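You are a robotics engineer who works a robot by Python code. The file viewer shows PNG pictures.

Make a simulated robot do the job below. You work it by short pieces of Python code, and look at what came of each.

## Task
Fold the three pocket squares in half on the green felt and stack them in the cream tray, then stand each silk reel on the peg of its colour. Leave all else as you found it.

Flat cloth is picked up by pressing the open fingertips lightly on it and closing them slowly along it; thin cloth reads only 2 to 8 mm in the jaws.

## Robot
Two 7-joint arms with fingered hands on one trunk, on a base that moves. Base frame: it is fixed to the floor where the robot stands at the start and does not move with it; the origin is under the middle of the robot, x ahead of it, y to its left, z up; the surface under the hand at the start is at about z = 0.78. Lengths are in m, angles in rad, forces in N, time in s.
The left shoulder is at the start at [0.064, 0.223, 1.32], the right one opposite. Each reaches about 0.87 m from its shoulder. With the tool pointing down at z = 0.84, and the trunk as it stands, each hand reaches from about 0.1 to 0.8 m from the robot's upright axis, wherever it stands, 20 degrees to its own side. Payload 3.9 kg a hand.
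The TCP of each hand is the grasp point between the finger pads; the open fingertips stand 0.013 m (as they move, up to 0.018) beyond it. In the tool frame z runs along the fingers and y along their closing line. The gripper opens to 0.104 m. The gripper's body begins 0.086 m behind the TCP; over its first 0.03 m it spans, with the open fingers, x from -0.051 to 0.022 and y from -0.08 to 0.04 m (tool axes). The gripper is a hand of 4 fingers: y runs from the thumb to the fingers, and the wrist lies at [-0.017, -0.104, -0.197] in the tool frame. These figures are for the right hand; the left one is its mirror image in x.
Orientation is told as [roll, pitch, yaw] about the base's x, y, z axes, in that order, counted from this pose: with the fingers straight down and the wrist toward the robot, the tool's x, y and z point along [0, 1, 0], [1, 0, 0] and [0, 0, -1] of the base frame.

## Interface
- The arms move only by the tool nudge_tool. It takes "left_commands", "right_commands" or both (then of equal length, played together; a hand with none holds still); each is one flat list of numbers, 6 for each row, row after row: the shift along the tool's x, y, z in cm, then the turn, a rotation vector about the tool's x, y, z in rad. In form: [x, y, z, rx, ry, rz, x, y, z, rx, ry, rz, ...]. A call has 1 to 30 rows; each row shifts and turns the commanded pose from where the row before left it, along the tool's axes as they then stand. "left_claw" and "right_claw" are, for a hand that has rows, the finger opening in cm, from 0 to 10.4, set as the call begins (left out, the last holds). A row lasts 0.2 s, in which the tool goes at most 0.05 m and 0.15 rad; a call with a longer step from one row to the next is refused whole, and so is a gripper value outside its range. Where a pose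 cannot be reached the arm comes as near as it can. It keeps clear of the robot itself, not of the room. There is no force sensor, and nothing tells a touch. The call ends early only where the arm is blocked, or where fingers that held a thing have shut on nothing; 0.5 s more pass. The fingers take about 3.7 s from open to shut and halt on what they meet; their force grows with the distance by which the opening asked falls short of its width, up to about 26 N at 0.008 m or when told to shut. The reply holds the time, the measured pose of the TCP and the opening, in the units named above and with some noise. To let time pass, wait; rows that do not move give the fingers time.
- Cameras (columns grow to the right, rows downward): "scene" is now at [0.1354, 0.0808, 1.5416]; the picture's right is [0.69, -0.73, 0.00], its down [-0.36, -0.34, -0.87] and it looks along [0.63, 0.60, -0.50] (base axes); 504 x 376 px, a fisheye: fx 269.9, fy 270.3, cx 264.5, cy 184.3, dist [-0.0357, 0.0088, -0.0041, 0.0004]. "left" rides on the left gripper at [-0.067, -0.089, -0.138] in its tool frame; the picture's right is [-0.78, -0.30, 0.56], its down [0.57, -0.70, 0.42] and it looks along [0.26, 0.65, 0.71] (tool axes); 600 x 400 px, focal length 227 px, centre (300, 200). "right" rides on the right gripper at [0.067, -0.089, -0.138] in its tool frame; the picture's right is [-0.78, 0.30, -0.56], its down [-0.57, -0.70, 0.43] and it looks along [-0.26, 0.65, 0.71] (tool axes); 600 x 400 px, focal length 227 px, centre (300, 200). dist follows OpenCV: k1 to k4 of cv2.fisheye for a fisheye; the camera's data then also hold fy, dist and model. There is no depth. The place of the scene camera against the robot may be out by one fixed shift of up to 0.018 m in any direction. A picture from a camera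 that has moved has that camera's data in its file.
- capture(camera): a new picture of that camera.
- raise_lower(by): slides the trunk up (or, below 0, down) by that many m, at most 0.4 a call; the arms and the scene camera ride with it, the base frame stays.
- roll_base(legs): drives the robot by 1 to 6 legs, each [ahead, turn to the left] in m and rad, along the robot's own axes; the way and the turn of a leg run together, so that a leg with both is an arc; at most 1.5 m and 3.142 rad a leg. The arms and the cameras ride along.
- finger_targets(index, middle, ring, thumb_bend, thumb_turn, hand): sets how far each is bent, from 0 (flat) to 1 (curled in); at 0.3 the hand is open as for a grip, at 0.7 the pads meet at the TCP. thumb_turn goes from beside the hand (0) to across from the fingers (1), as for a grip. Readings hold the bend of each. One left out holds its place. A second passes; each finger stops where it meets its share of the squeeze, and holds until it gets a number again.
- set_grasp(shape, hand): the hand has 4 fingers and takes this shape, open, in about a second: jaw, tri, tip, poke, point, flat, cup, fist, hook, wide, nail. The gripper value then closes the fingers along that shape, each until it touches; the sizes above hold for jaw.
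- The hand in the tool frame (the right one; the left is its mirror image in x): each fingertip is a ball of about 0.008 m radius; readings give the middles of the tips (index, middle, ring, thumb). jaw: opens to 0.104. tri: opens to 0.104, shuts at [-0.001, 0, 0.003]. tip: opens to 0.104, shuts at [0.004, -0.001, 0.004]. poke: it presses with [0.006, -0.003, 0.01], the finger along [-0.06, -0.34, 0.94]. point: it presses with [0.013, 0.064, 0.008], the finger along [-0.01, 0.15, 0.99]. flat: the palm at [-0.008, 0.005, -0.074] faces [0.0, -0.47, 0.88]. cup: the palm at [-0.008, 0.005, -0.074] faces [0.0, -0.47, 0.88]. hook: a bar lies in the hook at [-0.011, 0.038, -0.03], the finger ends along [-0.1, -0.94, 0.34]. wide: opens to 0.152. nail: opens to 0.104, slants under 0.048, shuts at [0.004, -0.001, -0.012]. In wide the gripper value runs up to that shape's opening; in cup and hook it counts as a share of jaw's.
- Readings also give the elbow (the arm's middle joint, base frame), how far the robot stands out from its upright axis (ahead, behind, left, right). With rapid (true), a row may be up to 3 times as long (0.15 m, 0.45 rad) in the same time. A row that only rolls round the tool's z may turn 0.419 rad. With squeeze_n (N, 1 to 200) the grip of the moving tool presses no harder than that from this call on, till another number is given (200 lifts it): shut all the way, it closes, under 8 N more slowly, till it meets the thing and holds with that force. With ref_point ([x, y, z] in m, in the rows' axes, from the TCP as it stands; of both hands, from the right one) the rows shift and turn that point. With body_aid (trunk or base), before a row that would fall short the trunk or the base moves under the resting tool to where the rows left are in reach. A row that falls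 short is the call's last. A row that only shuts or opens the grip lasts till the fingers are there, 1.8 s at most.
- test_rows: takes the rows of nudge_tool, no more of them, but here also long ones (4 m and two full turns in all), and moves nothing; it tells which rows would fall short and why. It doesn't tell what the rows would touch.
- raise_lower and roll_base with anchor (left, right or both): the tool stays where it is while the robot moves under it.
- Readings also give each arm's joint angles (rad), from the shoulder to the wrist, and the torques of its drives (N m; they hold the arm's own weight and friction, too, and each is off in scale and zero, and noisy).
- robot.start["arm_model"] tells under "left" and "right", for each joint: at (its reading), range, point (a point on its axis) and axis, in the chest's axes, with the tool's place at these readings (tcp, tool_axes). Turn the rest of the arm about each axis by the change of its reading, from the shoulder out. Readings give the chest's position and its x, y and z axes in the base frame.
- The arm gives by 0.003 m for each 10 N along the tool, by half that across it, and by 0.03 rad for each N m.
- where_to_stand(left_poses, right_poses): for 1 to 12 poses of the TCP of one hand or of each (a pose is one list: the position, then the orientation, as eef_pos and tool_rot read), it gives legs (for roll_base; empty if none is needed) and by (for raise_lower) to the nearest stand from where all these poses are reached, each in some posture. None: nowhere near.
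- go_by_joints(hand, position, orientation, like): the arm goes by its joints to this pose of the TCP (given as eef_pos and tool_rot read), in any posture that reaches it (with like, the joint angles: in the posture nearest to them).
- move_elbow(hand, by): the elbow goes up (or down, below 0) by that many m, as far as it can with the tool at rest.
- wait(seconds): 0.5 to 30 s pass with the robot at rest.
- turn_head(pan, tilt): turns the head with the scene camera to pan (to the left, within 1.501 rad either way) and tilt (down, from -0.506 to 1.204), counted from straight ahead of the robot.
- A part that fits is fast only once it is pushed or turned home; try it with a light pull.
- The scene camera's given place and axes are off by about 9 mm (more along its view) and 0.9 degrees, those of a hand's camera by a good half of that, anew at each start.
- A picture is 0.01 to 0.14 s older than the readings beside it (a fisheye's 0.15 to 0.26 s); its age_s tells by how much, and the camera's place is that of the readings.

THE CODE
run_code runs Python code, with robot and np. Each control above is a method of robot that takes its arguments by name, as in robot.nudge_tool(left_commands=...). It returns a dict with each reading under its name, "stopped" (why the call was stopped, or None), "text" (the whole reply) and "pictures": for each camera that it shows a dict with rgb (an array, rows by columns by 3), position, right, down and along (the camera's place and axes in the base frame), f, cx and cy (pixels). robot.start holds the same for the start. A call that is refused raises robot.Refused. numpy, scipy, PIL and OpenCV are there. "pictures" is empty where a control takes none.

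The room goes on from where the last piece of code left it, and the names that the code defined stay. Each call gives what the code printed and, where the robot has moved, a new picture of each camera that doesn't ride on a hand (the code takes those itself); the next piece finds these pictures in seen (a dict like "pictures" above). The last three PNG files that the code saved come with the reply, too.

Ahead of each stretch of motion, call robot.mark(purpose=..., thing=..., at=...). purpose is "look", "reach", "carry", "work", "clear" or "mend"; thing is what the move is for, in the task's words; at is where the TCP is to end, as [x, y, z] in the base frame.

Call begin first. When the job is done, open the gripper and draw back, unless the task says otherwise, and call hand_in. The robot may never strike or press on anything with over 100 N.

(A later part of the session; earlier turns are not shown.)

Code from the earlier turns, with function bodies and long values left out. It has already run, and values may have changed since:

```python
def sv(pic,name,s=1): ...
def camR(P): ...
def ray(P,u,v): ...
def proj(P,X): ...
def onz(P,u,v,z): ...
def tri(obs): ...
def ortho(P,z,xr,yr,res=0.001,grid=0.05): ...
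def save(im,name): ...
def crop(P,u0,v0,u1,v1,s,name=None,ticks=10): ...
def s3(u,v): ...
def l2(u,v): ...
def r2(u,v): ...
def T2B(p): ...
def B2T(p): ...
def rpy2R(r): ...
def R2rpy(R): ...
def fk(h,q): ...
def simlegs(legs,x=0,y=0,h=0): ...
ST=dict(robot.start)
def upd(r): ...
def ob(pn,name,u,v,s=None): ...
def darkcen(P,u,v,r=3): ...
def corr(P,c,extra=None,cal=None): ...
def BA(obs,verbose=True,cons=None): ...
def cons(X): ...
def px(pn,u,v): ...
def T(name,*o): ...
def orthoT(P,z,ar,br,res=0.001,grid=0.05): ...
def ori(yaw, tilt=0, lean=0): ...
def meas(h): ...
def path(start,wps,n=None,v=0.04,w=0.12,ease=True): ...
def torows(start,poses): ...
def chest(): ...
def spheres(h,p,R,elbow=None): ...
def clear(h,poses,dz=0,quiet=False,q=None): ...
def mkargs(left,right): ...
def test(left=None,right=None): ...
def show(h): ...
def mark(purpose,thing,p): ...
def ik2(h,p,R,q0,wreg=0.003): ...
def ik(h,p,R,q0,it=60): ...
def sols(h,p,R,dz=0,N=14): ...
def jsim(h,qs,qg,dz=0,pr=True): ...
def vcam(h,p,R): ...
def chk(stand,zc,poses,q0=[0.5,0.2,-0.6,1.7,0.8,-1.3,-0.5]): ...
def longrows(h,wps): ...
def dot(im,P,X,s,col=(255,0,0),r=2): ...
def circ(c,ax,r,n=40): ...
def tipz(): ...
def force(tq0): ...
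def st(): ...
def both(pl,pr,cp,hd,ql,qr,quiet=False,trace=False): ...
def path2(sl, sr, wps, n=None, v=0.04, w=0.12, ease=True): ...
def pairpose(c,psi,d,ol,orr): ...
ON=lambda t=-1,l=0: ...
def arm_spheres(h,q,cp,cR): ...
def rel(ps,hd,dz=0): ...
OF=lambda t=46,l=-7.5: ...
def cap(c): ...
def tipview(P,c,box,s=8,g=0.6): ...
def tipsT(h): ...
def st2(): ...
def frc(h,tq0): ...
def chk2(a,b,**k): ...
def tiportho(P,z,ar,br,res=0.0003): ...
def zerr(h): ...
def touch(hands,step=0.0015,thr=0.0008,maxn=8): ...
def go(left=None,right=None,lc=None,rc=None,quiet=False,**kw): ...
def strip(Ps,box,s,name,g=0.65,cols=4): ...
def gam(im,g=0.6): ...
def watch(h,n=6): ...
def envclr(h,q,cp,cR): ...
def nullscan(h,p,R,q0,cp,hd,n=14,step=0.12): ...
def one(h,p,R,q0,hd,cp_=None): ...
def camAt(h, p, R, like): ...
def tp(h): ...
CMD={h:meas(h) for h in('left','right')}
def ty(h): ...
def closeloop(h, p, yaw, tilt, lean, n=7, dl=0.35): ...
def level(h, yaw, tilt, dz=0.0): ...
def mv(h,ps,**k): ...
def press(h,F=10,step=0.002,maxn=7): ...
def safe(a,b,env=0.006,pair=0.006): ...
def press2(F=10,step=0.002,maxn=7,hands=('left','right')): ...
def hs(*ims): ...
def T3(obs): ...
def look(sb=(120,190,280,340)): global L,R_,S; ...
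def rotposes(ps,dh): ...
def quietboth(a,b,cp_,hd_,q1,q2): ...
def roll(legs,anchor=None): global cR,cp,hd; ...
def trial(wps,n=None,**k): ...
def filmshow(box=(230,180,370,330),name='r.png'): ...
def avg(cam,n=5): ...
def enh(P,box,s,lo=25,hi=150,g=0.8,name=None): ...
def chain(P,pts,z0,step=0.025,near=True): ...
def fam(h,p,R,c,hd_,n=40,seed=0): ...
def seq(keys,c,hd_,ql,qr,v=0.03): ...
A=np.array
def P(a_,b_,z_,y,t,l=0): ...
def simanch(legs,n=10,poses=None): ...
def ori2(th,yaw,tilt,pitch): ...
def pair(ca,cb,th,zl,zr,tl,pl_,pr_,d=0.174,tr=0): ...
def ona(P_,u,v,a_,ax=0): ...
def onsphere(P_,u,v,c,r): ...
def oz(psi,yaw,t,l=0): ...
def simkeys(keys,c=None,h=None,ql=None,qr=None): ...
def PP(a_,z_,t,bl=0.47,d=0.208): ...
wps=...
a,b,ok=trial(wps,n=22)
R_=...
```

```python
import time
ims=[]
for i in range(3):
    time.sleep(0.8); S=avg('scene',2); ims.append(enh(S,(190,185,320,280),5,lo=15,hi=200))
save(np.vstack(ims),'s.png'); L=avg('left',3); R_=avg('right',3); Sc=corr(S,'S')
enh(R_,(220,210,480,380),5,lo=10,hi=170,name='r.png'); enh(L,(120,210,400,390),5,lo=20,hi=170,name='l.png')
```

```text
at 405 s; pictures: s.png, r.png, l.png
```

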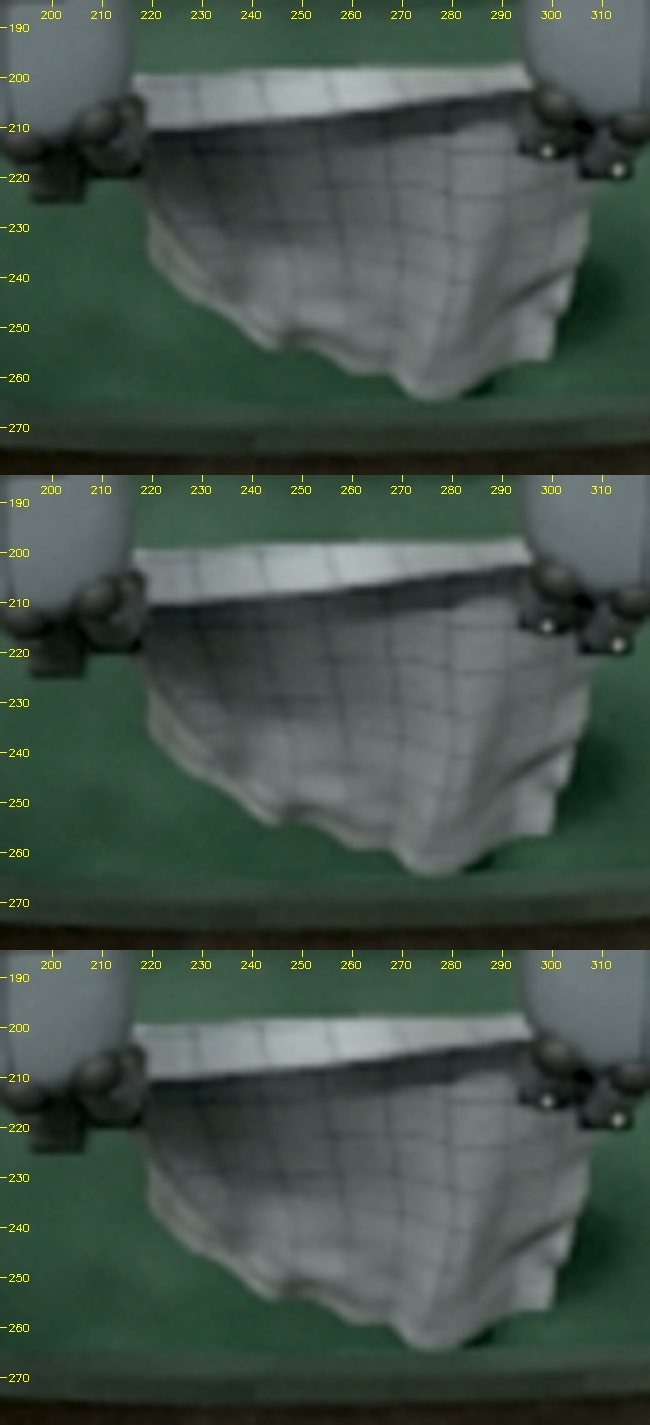

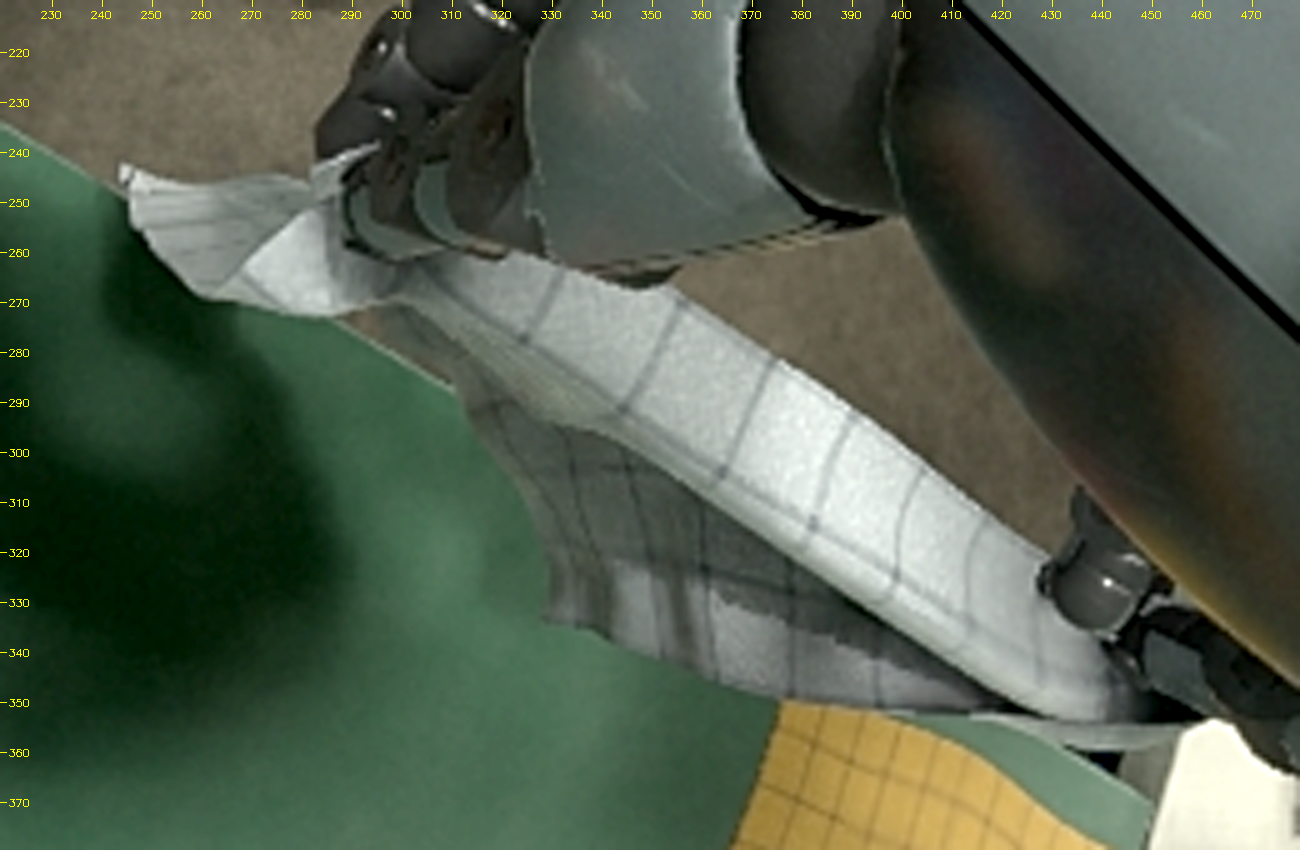

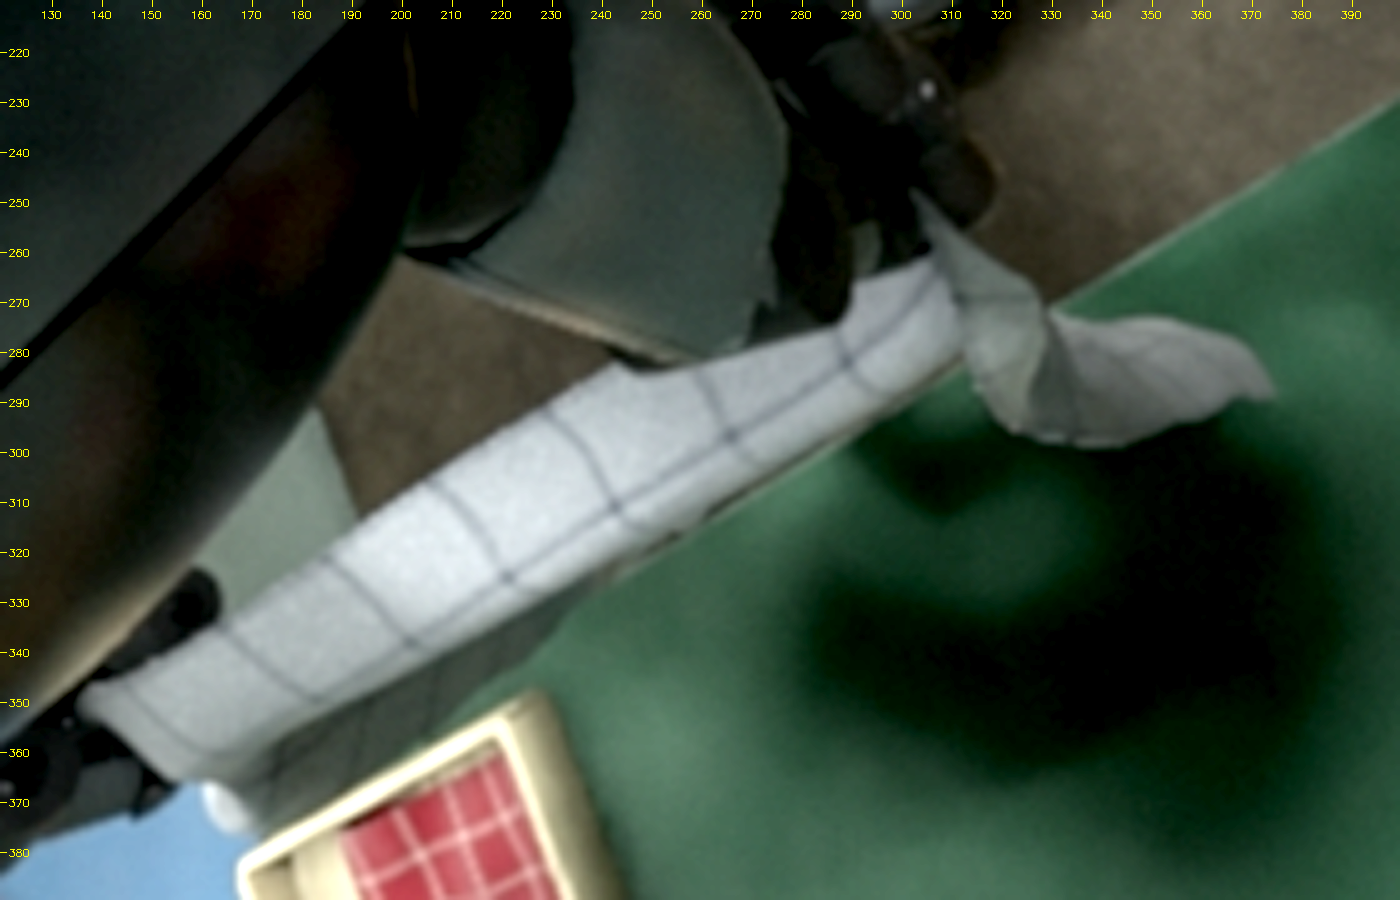

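```python
for o in ([(L,375,289),(R_,328,333)],[(Sc,220,237),(L,375,289)],[(Sc,220,237),(R_,328,333)],[(Sc,299,256),(R_,244,242)]):
    X,r=tri(o); print([x[1:] for x in o],B2T(X).round(3),r)
for uv in ((244,254),(262,260),(277,265),(299,256)): print(uv,ona(Sc,*uv,0.82,2))
keys=[(CMD['left'],CMD['right']),PP(0.425,1.03,12),PP(0.42,0.93,12),PP(0.50,0.915,20),PP(0.59,0.905,30)]
simkeys(keys)
```

```text
[(375, 289), (328, 333)] [0.55  0.46  0.868] [0.0068, 0.0068]
[(220, 237), (375, 289)] [0.557 0.46  0.842] [0.0072, 0.0072]
[(220, 237), (328, 333)] [0.543 0.464 0.858] [0.0026, 0.0026]
[(299, 256), (244, 242)] [0.49  0.263 0.843] [0.0031, 0.0031]
(244, 254) [0.5141 0.4024 0.82  ]
(262, 260) [0.4959 0.3566 0.82  ]
(277, 265) [0.4806 0.3195 0.82  ]
(299, 256) [0.5054 0.2623 0.82  ]
[0.425 0.47  1.03 ] [0.425 0.262 1.03 ] (0.204, 5, 'right', 'housing', 'shelf') 0.085 0.0001 (0.28, 0, 'left', 6) 0.41 0.433 
     [ 1.48  1.16 -1.28  2.1   2.15 -1.64 -1.86] [ 1.85  0.95 -1.87  1.7  -0.84  1.45  0.85]
[0.42 0.47 0.93] [0.42  0.262 0.93 ] (0.157, 6, 'right', 'housing', 'shelf') 0.083 0.0 (0.38, 0, 'left', 6) 0.41 0.439 
     [ 1.41  1.09 -1.49  2.1   1.97 -1.43 -1.91] [ 1.63  0.86 -1.85  1.66 -1.    1.32  0.87]
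[0.5   0.47  0.915] [0.5   0.262 0.915] (0.111, 5, 'right', 'housing', 'shelf') 0.078 0.0 (0.42, 0, 'left', 4) 0.417 0.486 
     [ 1.42  0.99 -1.53  1.89  1.84 -1.39 -2.  ] [ 1.59  0.77 -1.81  1.43 -1.09  1.31  0.78]
[0.59  0.47  0.905] [0.59  0.262 0.905] (0.068, 6, 'right', 'housing', 'shelf') 0.073 0.0 (0.62, 0, 'left', 6) 0.465 0.536 
     [ 1.42  0.88 -1.55  1.65  1.7  -1.32 -2.09] [ 1.57  0.65 -1.8   1.15 -1.16  1.24  0.67]
at 405 s; pictures: none, as the robot has not moved
```

```python
a,b,ok=trial([PP(0.415,1.035,12),PP(0.40,0.985,8),PP(0.405,0.945,8)],n=14)
if ok:
    r=go(a,b,quiet=True); print(r['stopped'])
    S=avg('scene',3); L=avg('left',2); R_=avg('right',2); Sc=corr(S,'S')
    enh(S,(170,200,340,340),6,lo=10,hi=180,name='s.png'); enh(R_,(200,200,480,390),4,lo=10,hi=170,name='r.png'); enh(L,(120,200,420,390),4,lo=20,hi=170,name='l.png')
```

```text
{'env': (0.161, 13, 'right', 'housing', 'shelf'), 'pair': (0.082, 13, 'housing', 'wrist'), 'ik': (0.0001, 1, 'left'), 'marg': (0.28, 0, 'left', 6), 'swmin': (0.399, 4, 'left'), 'swmax': (0.436, 13, 'right')} 
   ql [ 1.43  1.1  -1.47  2.1   2.06 -1.48 -1.91] qr [ 1.64  0.88 -1.84  1.68 -0.94  1.38  0.87]
True reach ok
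None
at 408 s; pictures: scene, s.png, r.png, l.png
```

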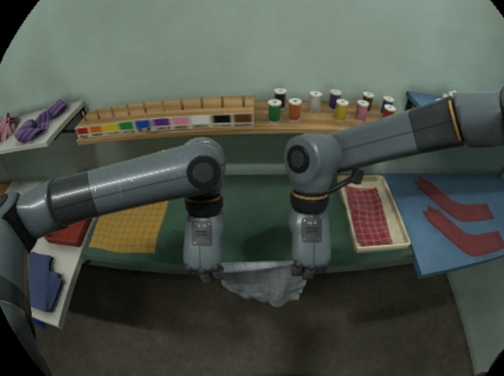

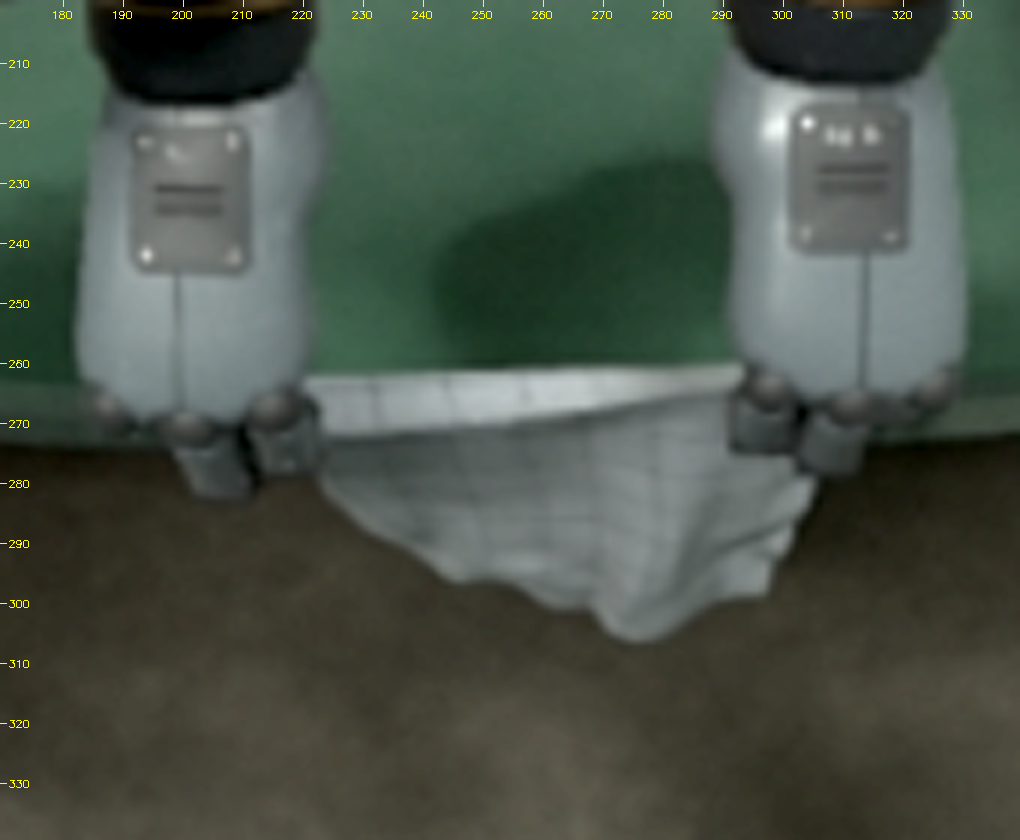

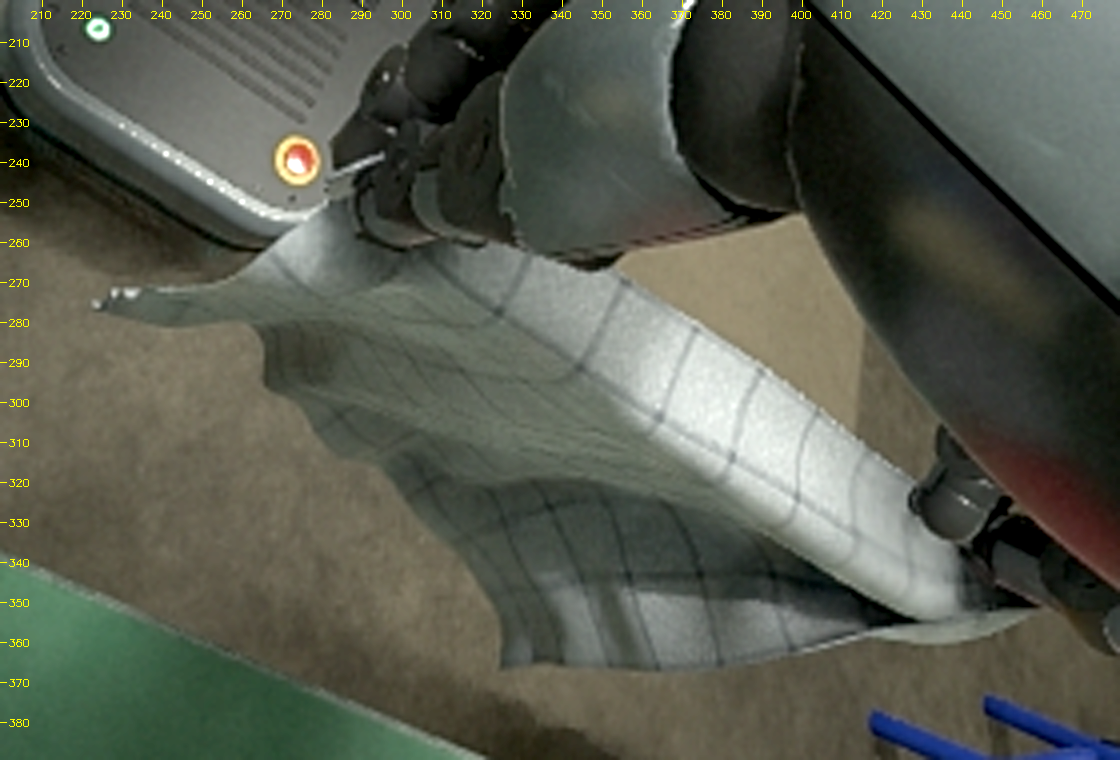

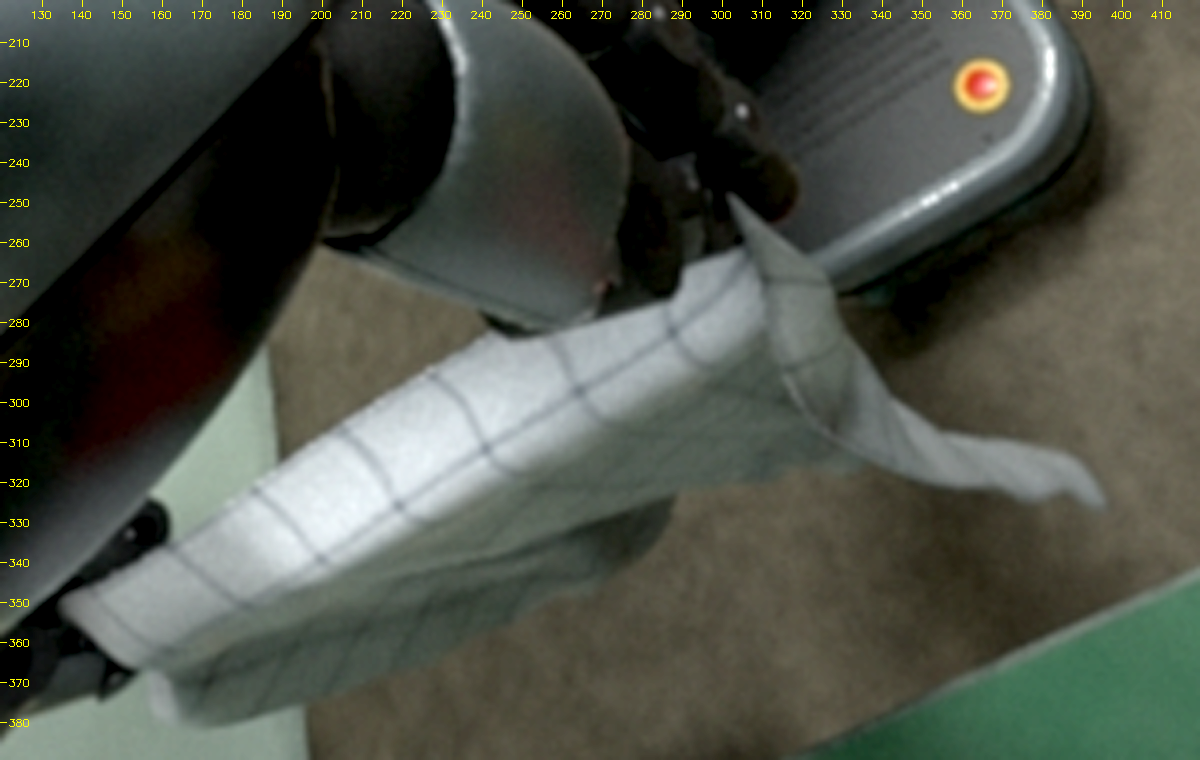

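```python
a,b,ok=trial([PP(0.43,0.915,8),PP(0.50,0.895,12),PP(0.585,0.90,24)],n=14)
def look3(sb=(170,190,340,320),rb=(150,130,480,390),lb=(120,130,450,390)):
    global S,L,R_,Sc
    S=avg('scene',3); L=avg('left',2); R_=avg('right',2); Sc=corr(S,'S')
    enh(S,sb,6,lo=10,hi=180,name='s.png'); enh(R_,rb,4,lo=10,hi=170,name='r.png'); enh(L,lb,4,lo=20,hi=170,name='l.png')
if ok:
    r=go(a,b,quiet=True); print(r['stopped']); look3()
```

```text
{'env': (0.051, 13, 'right', 'housing', 'shelf'), 'pair': (0.069, 12, 'housing', 'wrist'), 'ik': (0.0001, 2, 'right'), 'marg': (0.32, 0, 'left', 6), 'swmin': (0.419, 0, 'left'), 'swmax': (0.554, 13, 'right')} 
   ql [ 1.39  0.82 -1.49  1.55  1.77 -1.42 -2.16] qr [ 1.55  0.6  -1.81  1.05 -1.08  1.34  0.6 ]
True reach ok
None
at 413 s; pictures: scene, s.png, r.png, l.png
```

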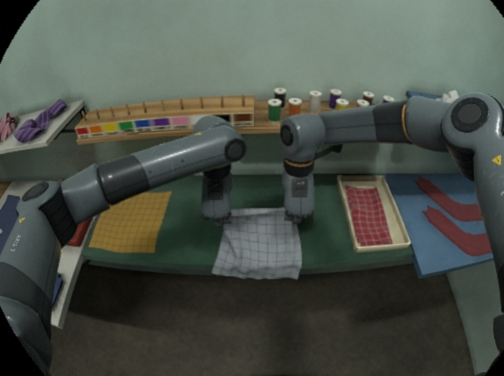

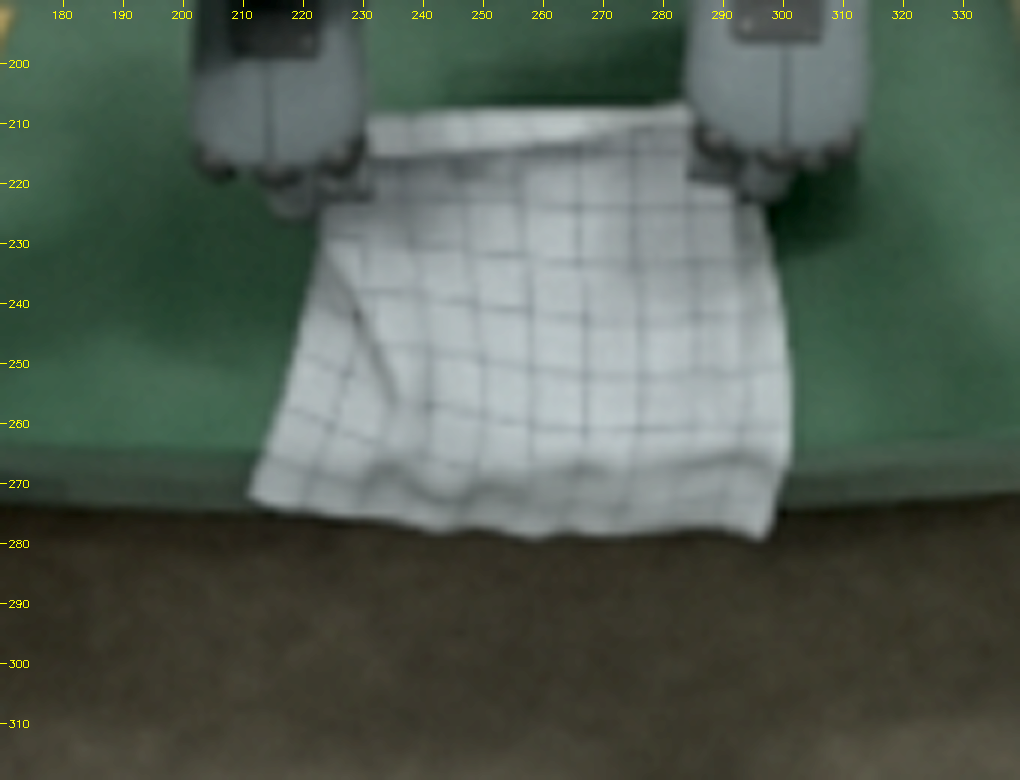

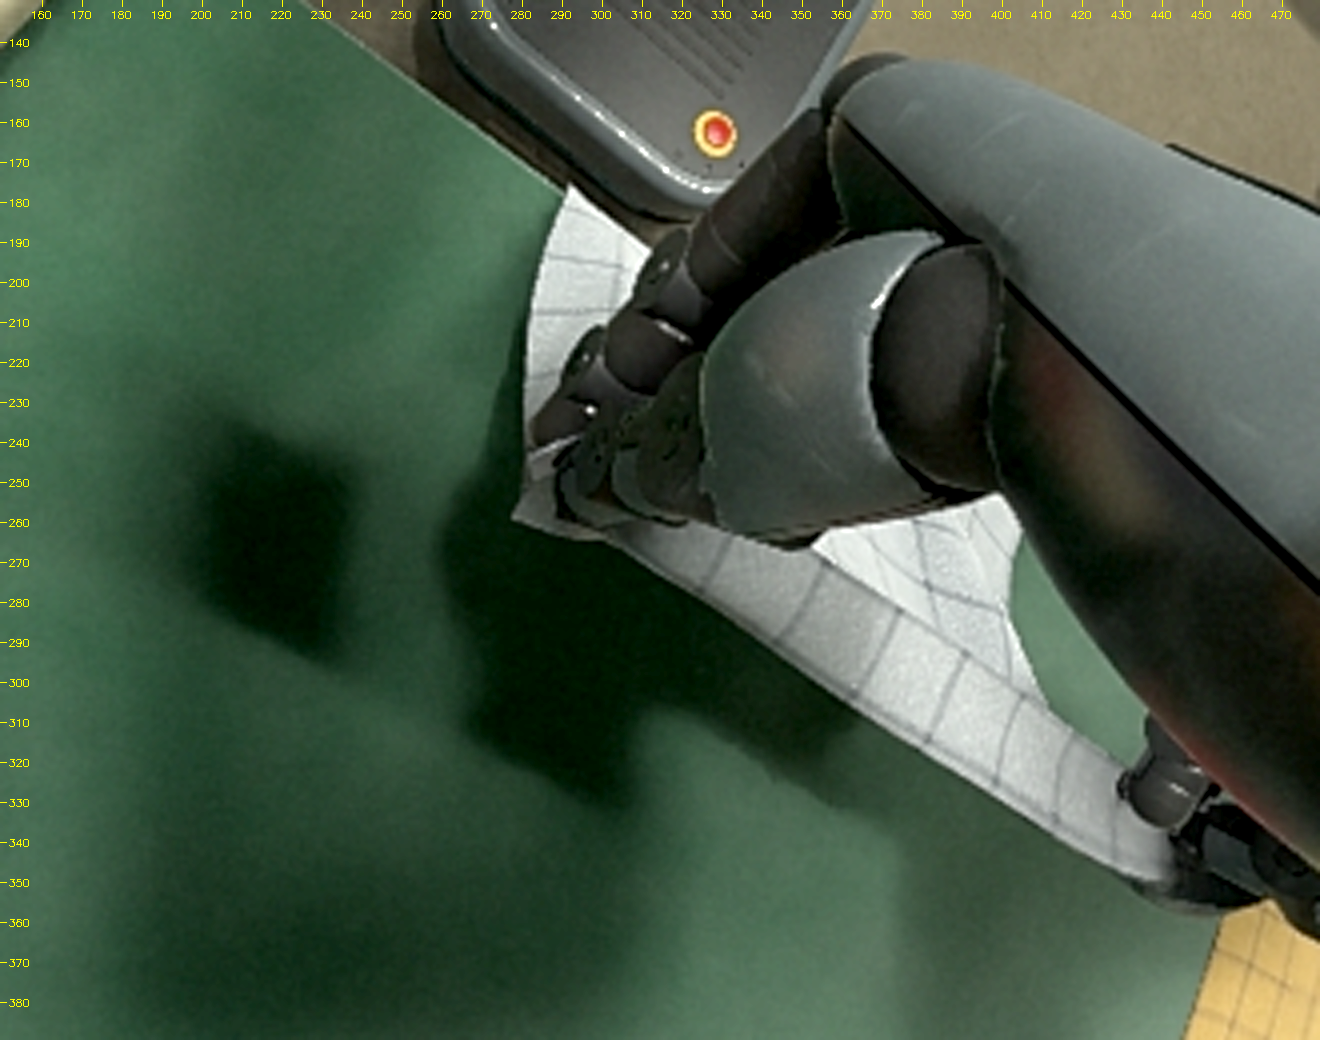

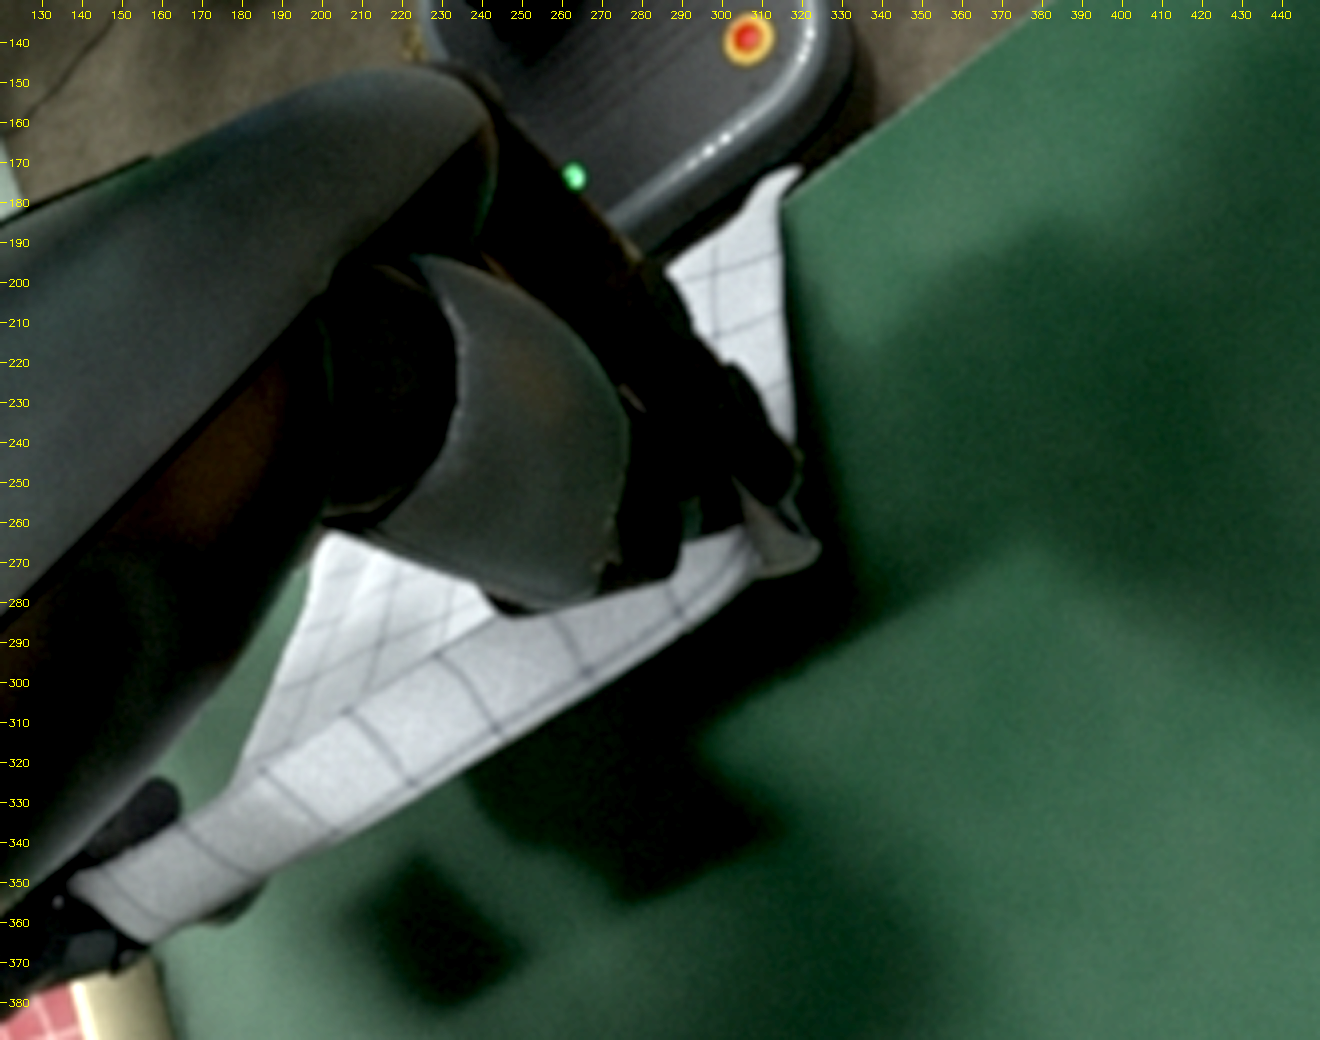

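```python
X,r=tri([(Sc,211,272),(L,320,171)]); print(B2T(X).round(3),r)
print('left edge at table',ona(L,315.5,180,0.779,2).round(3),ona(Sc,214,265,0.779,2).round(3),[ona(L,*uv,0.781,2).round(3) for uv in((316,194),(316.5,207),(317,224),(318,238))])
print('right edge at table',ona(R_,290,179,0.779,2).round(3),ona(Sc,301,264,0.779,2).round(3),[ona(R_,*uv,0.781,2).round(3) for uv in((285,193),(282,207),(280,227),(278,259))])
for a_ in (0.48,0.49): print(ona(Sc,297,279.5,a_).round(3),ona(Sc,258,279,a_).round(3),ona(Sc,211,272,a_).round(3))
print('table edge scene',ona(Sc,190,264.3,0.778,2).round(3),ona(Sc,320,262.5,0.778,2).round(3),'L',ona(L,350,154,0.778,2).round(3),'R',ona(R_,250,149,0.778,2).round(3))
S=avg('scene',8); enh(S,(205,200,310,285),11,lo=40,hi=170,name='s.png')
```

```text
[0.492 0.496 0.758] [0.0007, 0.0007]
left edge at table [0.507 0.486 0.779] [0.503 0.486 0.779] [array([0.524, 0.477, 0.781]), array([0.539, 0.468, 0.781]), array([0.558, 0.457, 0.781]), array([0.574, 0.448, 0.781])]
right edge at table [0.5   0.251 0.779] [0.505 0.252 0.779] [array([0.521, 0.255, 0.781]), array([0.539, 0.261, 0.781]), array([0.562, 0.273, 0.781]), array([0.598, 0.292, 0.781])]
[0.48  0.261 0.734] [0.48  0.368 0.743] [0.48  0.491 0.781]
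[0.49  0.258 0.714] [0.49  0.369 0.723] [0.49  0.495 0.762]
table edge scene [0.503 0.553 0.778] [0.507 0.2   0.778] L [0.507 0.542 0.778] R [0.499 0.186 0.778]
at 413 s; pictures: s.png
```

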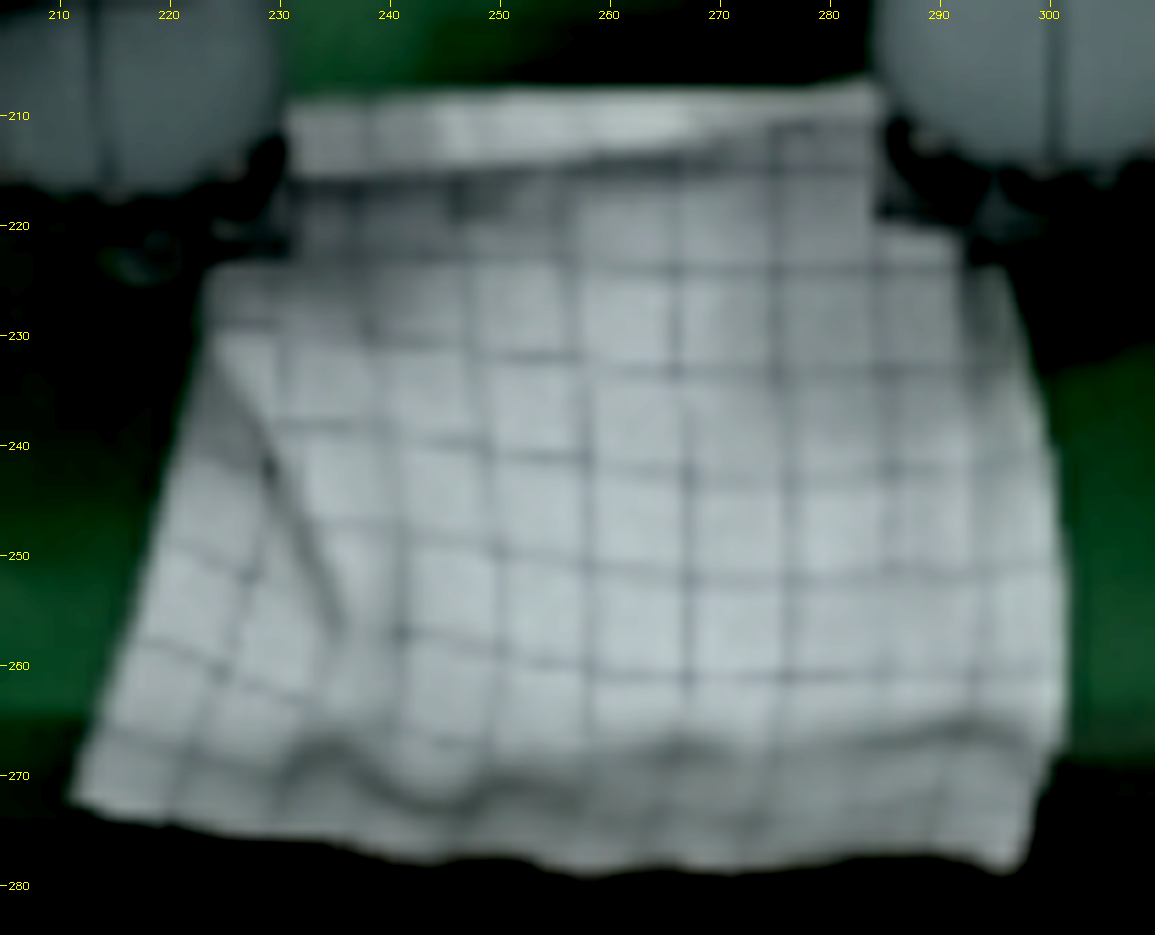

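```python
a,b,ok=trial([PP(0.618,0.928,27,0.474,0.212)],n=6)
if ok:
    r=go(a,b,quiet=True); print(r['stopped']); look3(); S=avg('scene',8); enh(S,(205,185,310,285),11,lo=40,hi=170,name='s.png')
```

```text
{'env': (0.053, 1, 'right', 'housing', 'shelf'), 'pair': (0.07, 0, 'housing', 'wrist'), 'ik': (0.0001, 2, 'right'), 'marg': (0.41, 0, 'left', 6), 'swmin': (0.536, 0, 'left'), 'swmax': (0.569, 5, 'right')} 
   ql [ 1.33  0.79 -1.33  1.47  1.67 -1.52 -2.19] qr [ 1.62  0.56 -1.87  0.95 -1.01  1.34  0.54]
True reach ok
None
at 415 s; pictures: scene, r.png, l.png, s.png
```

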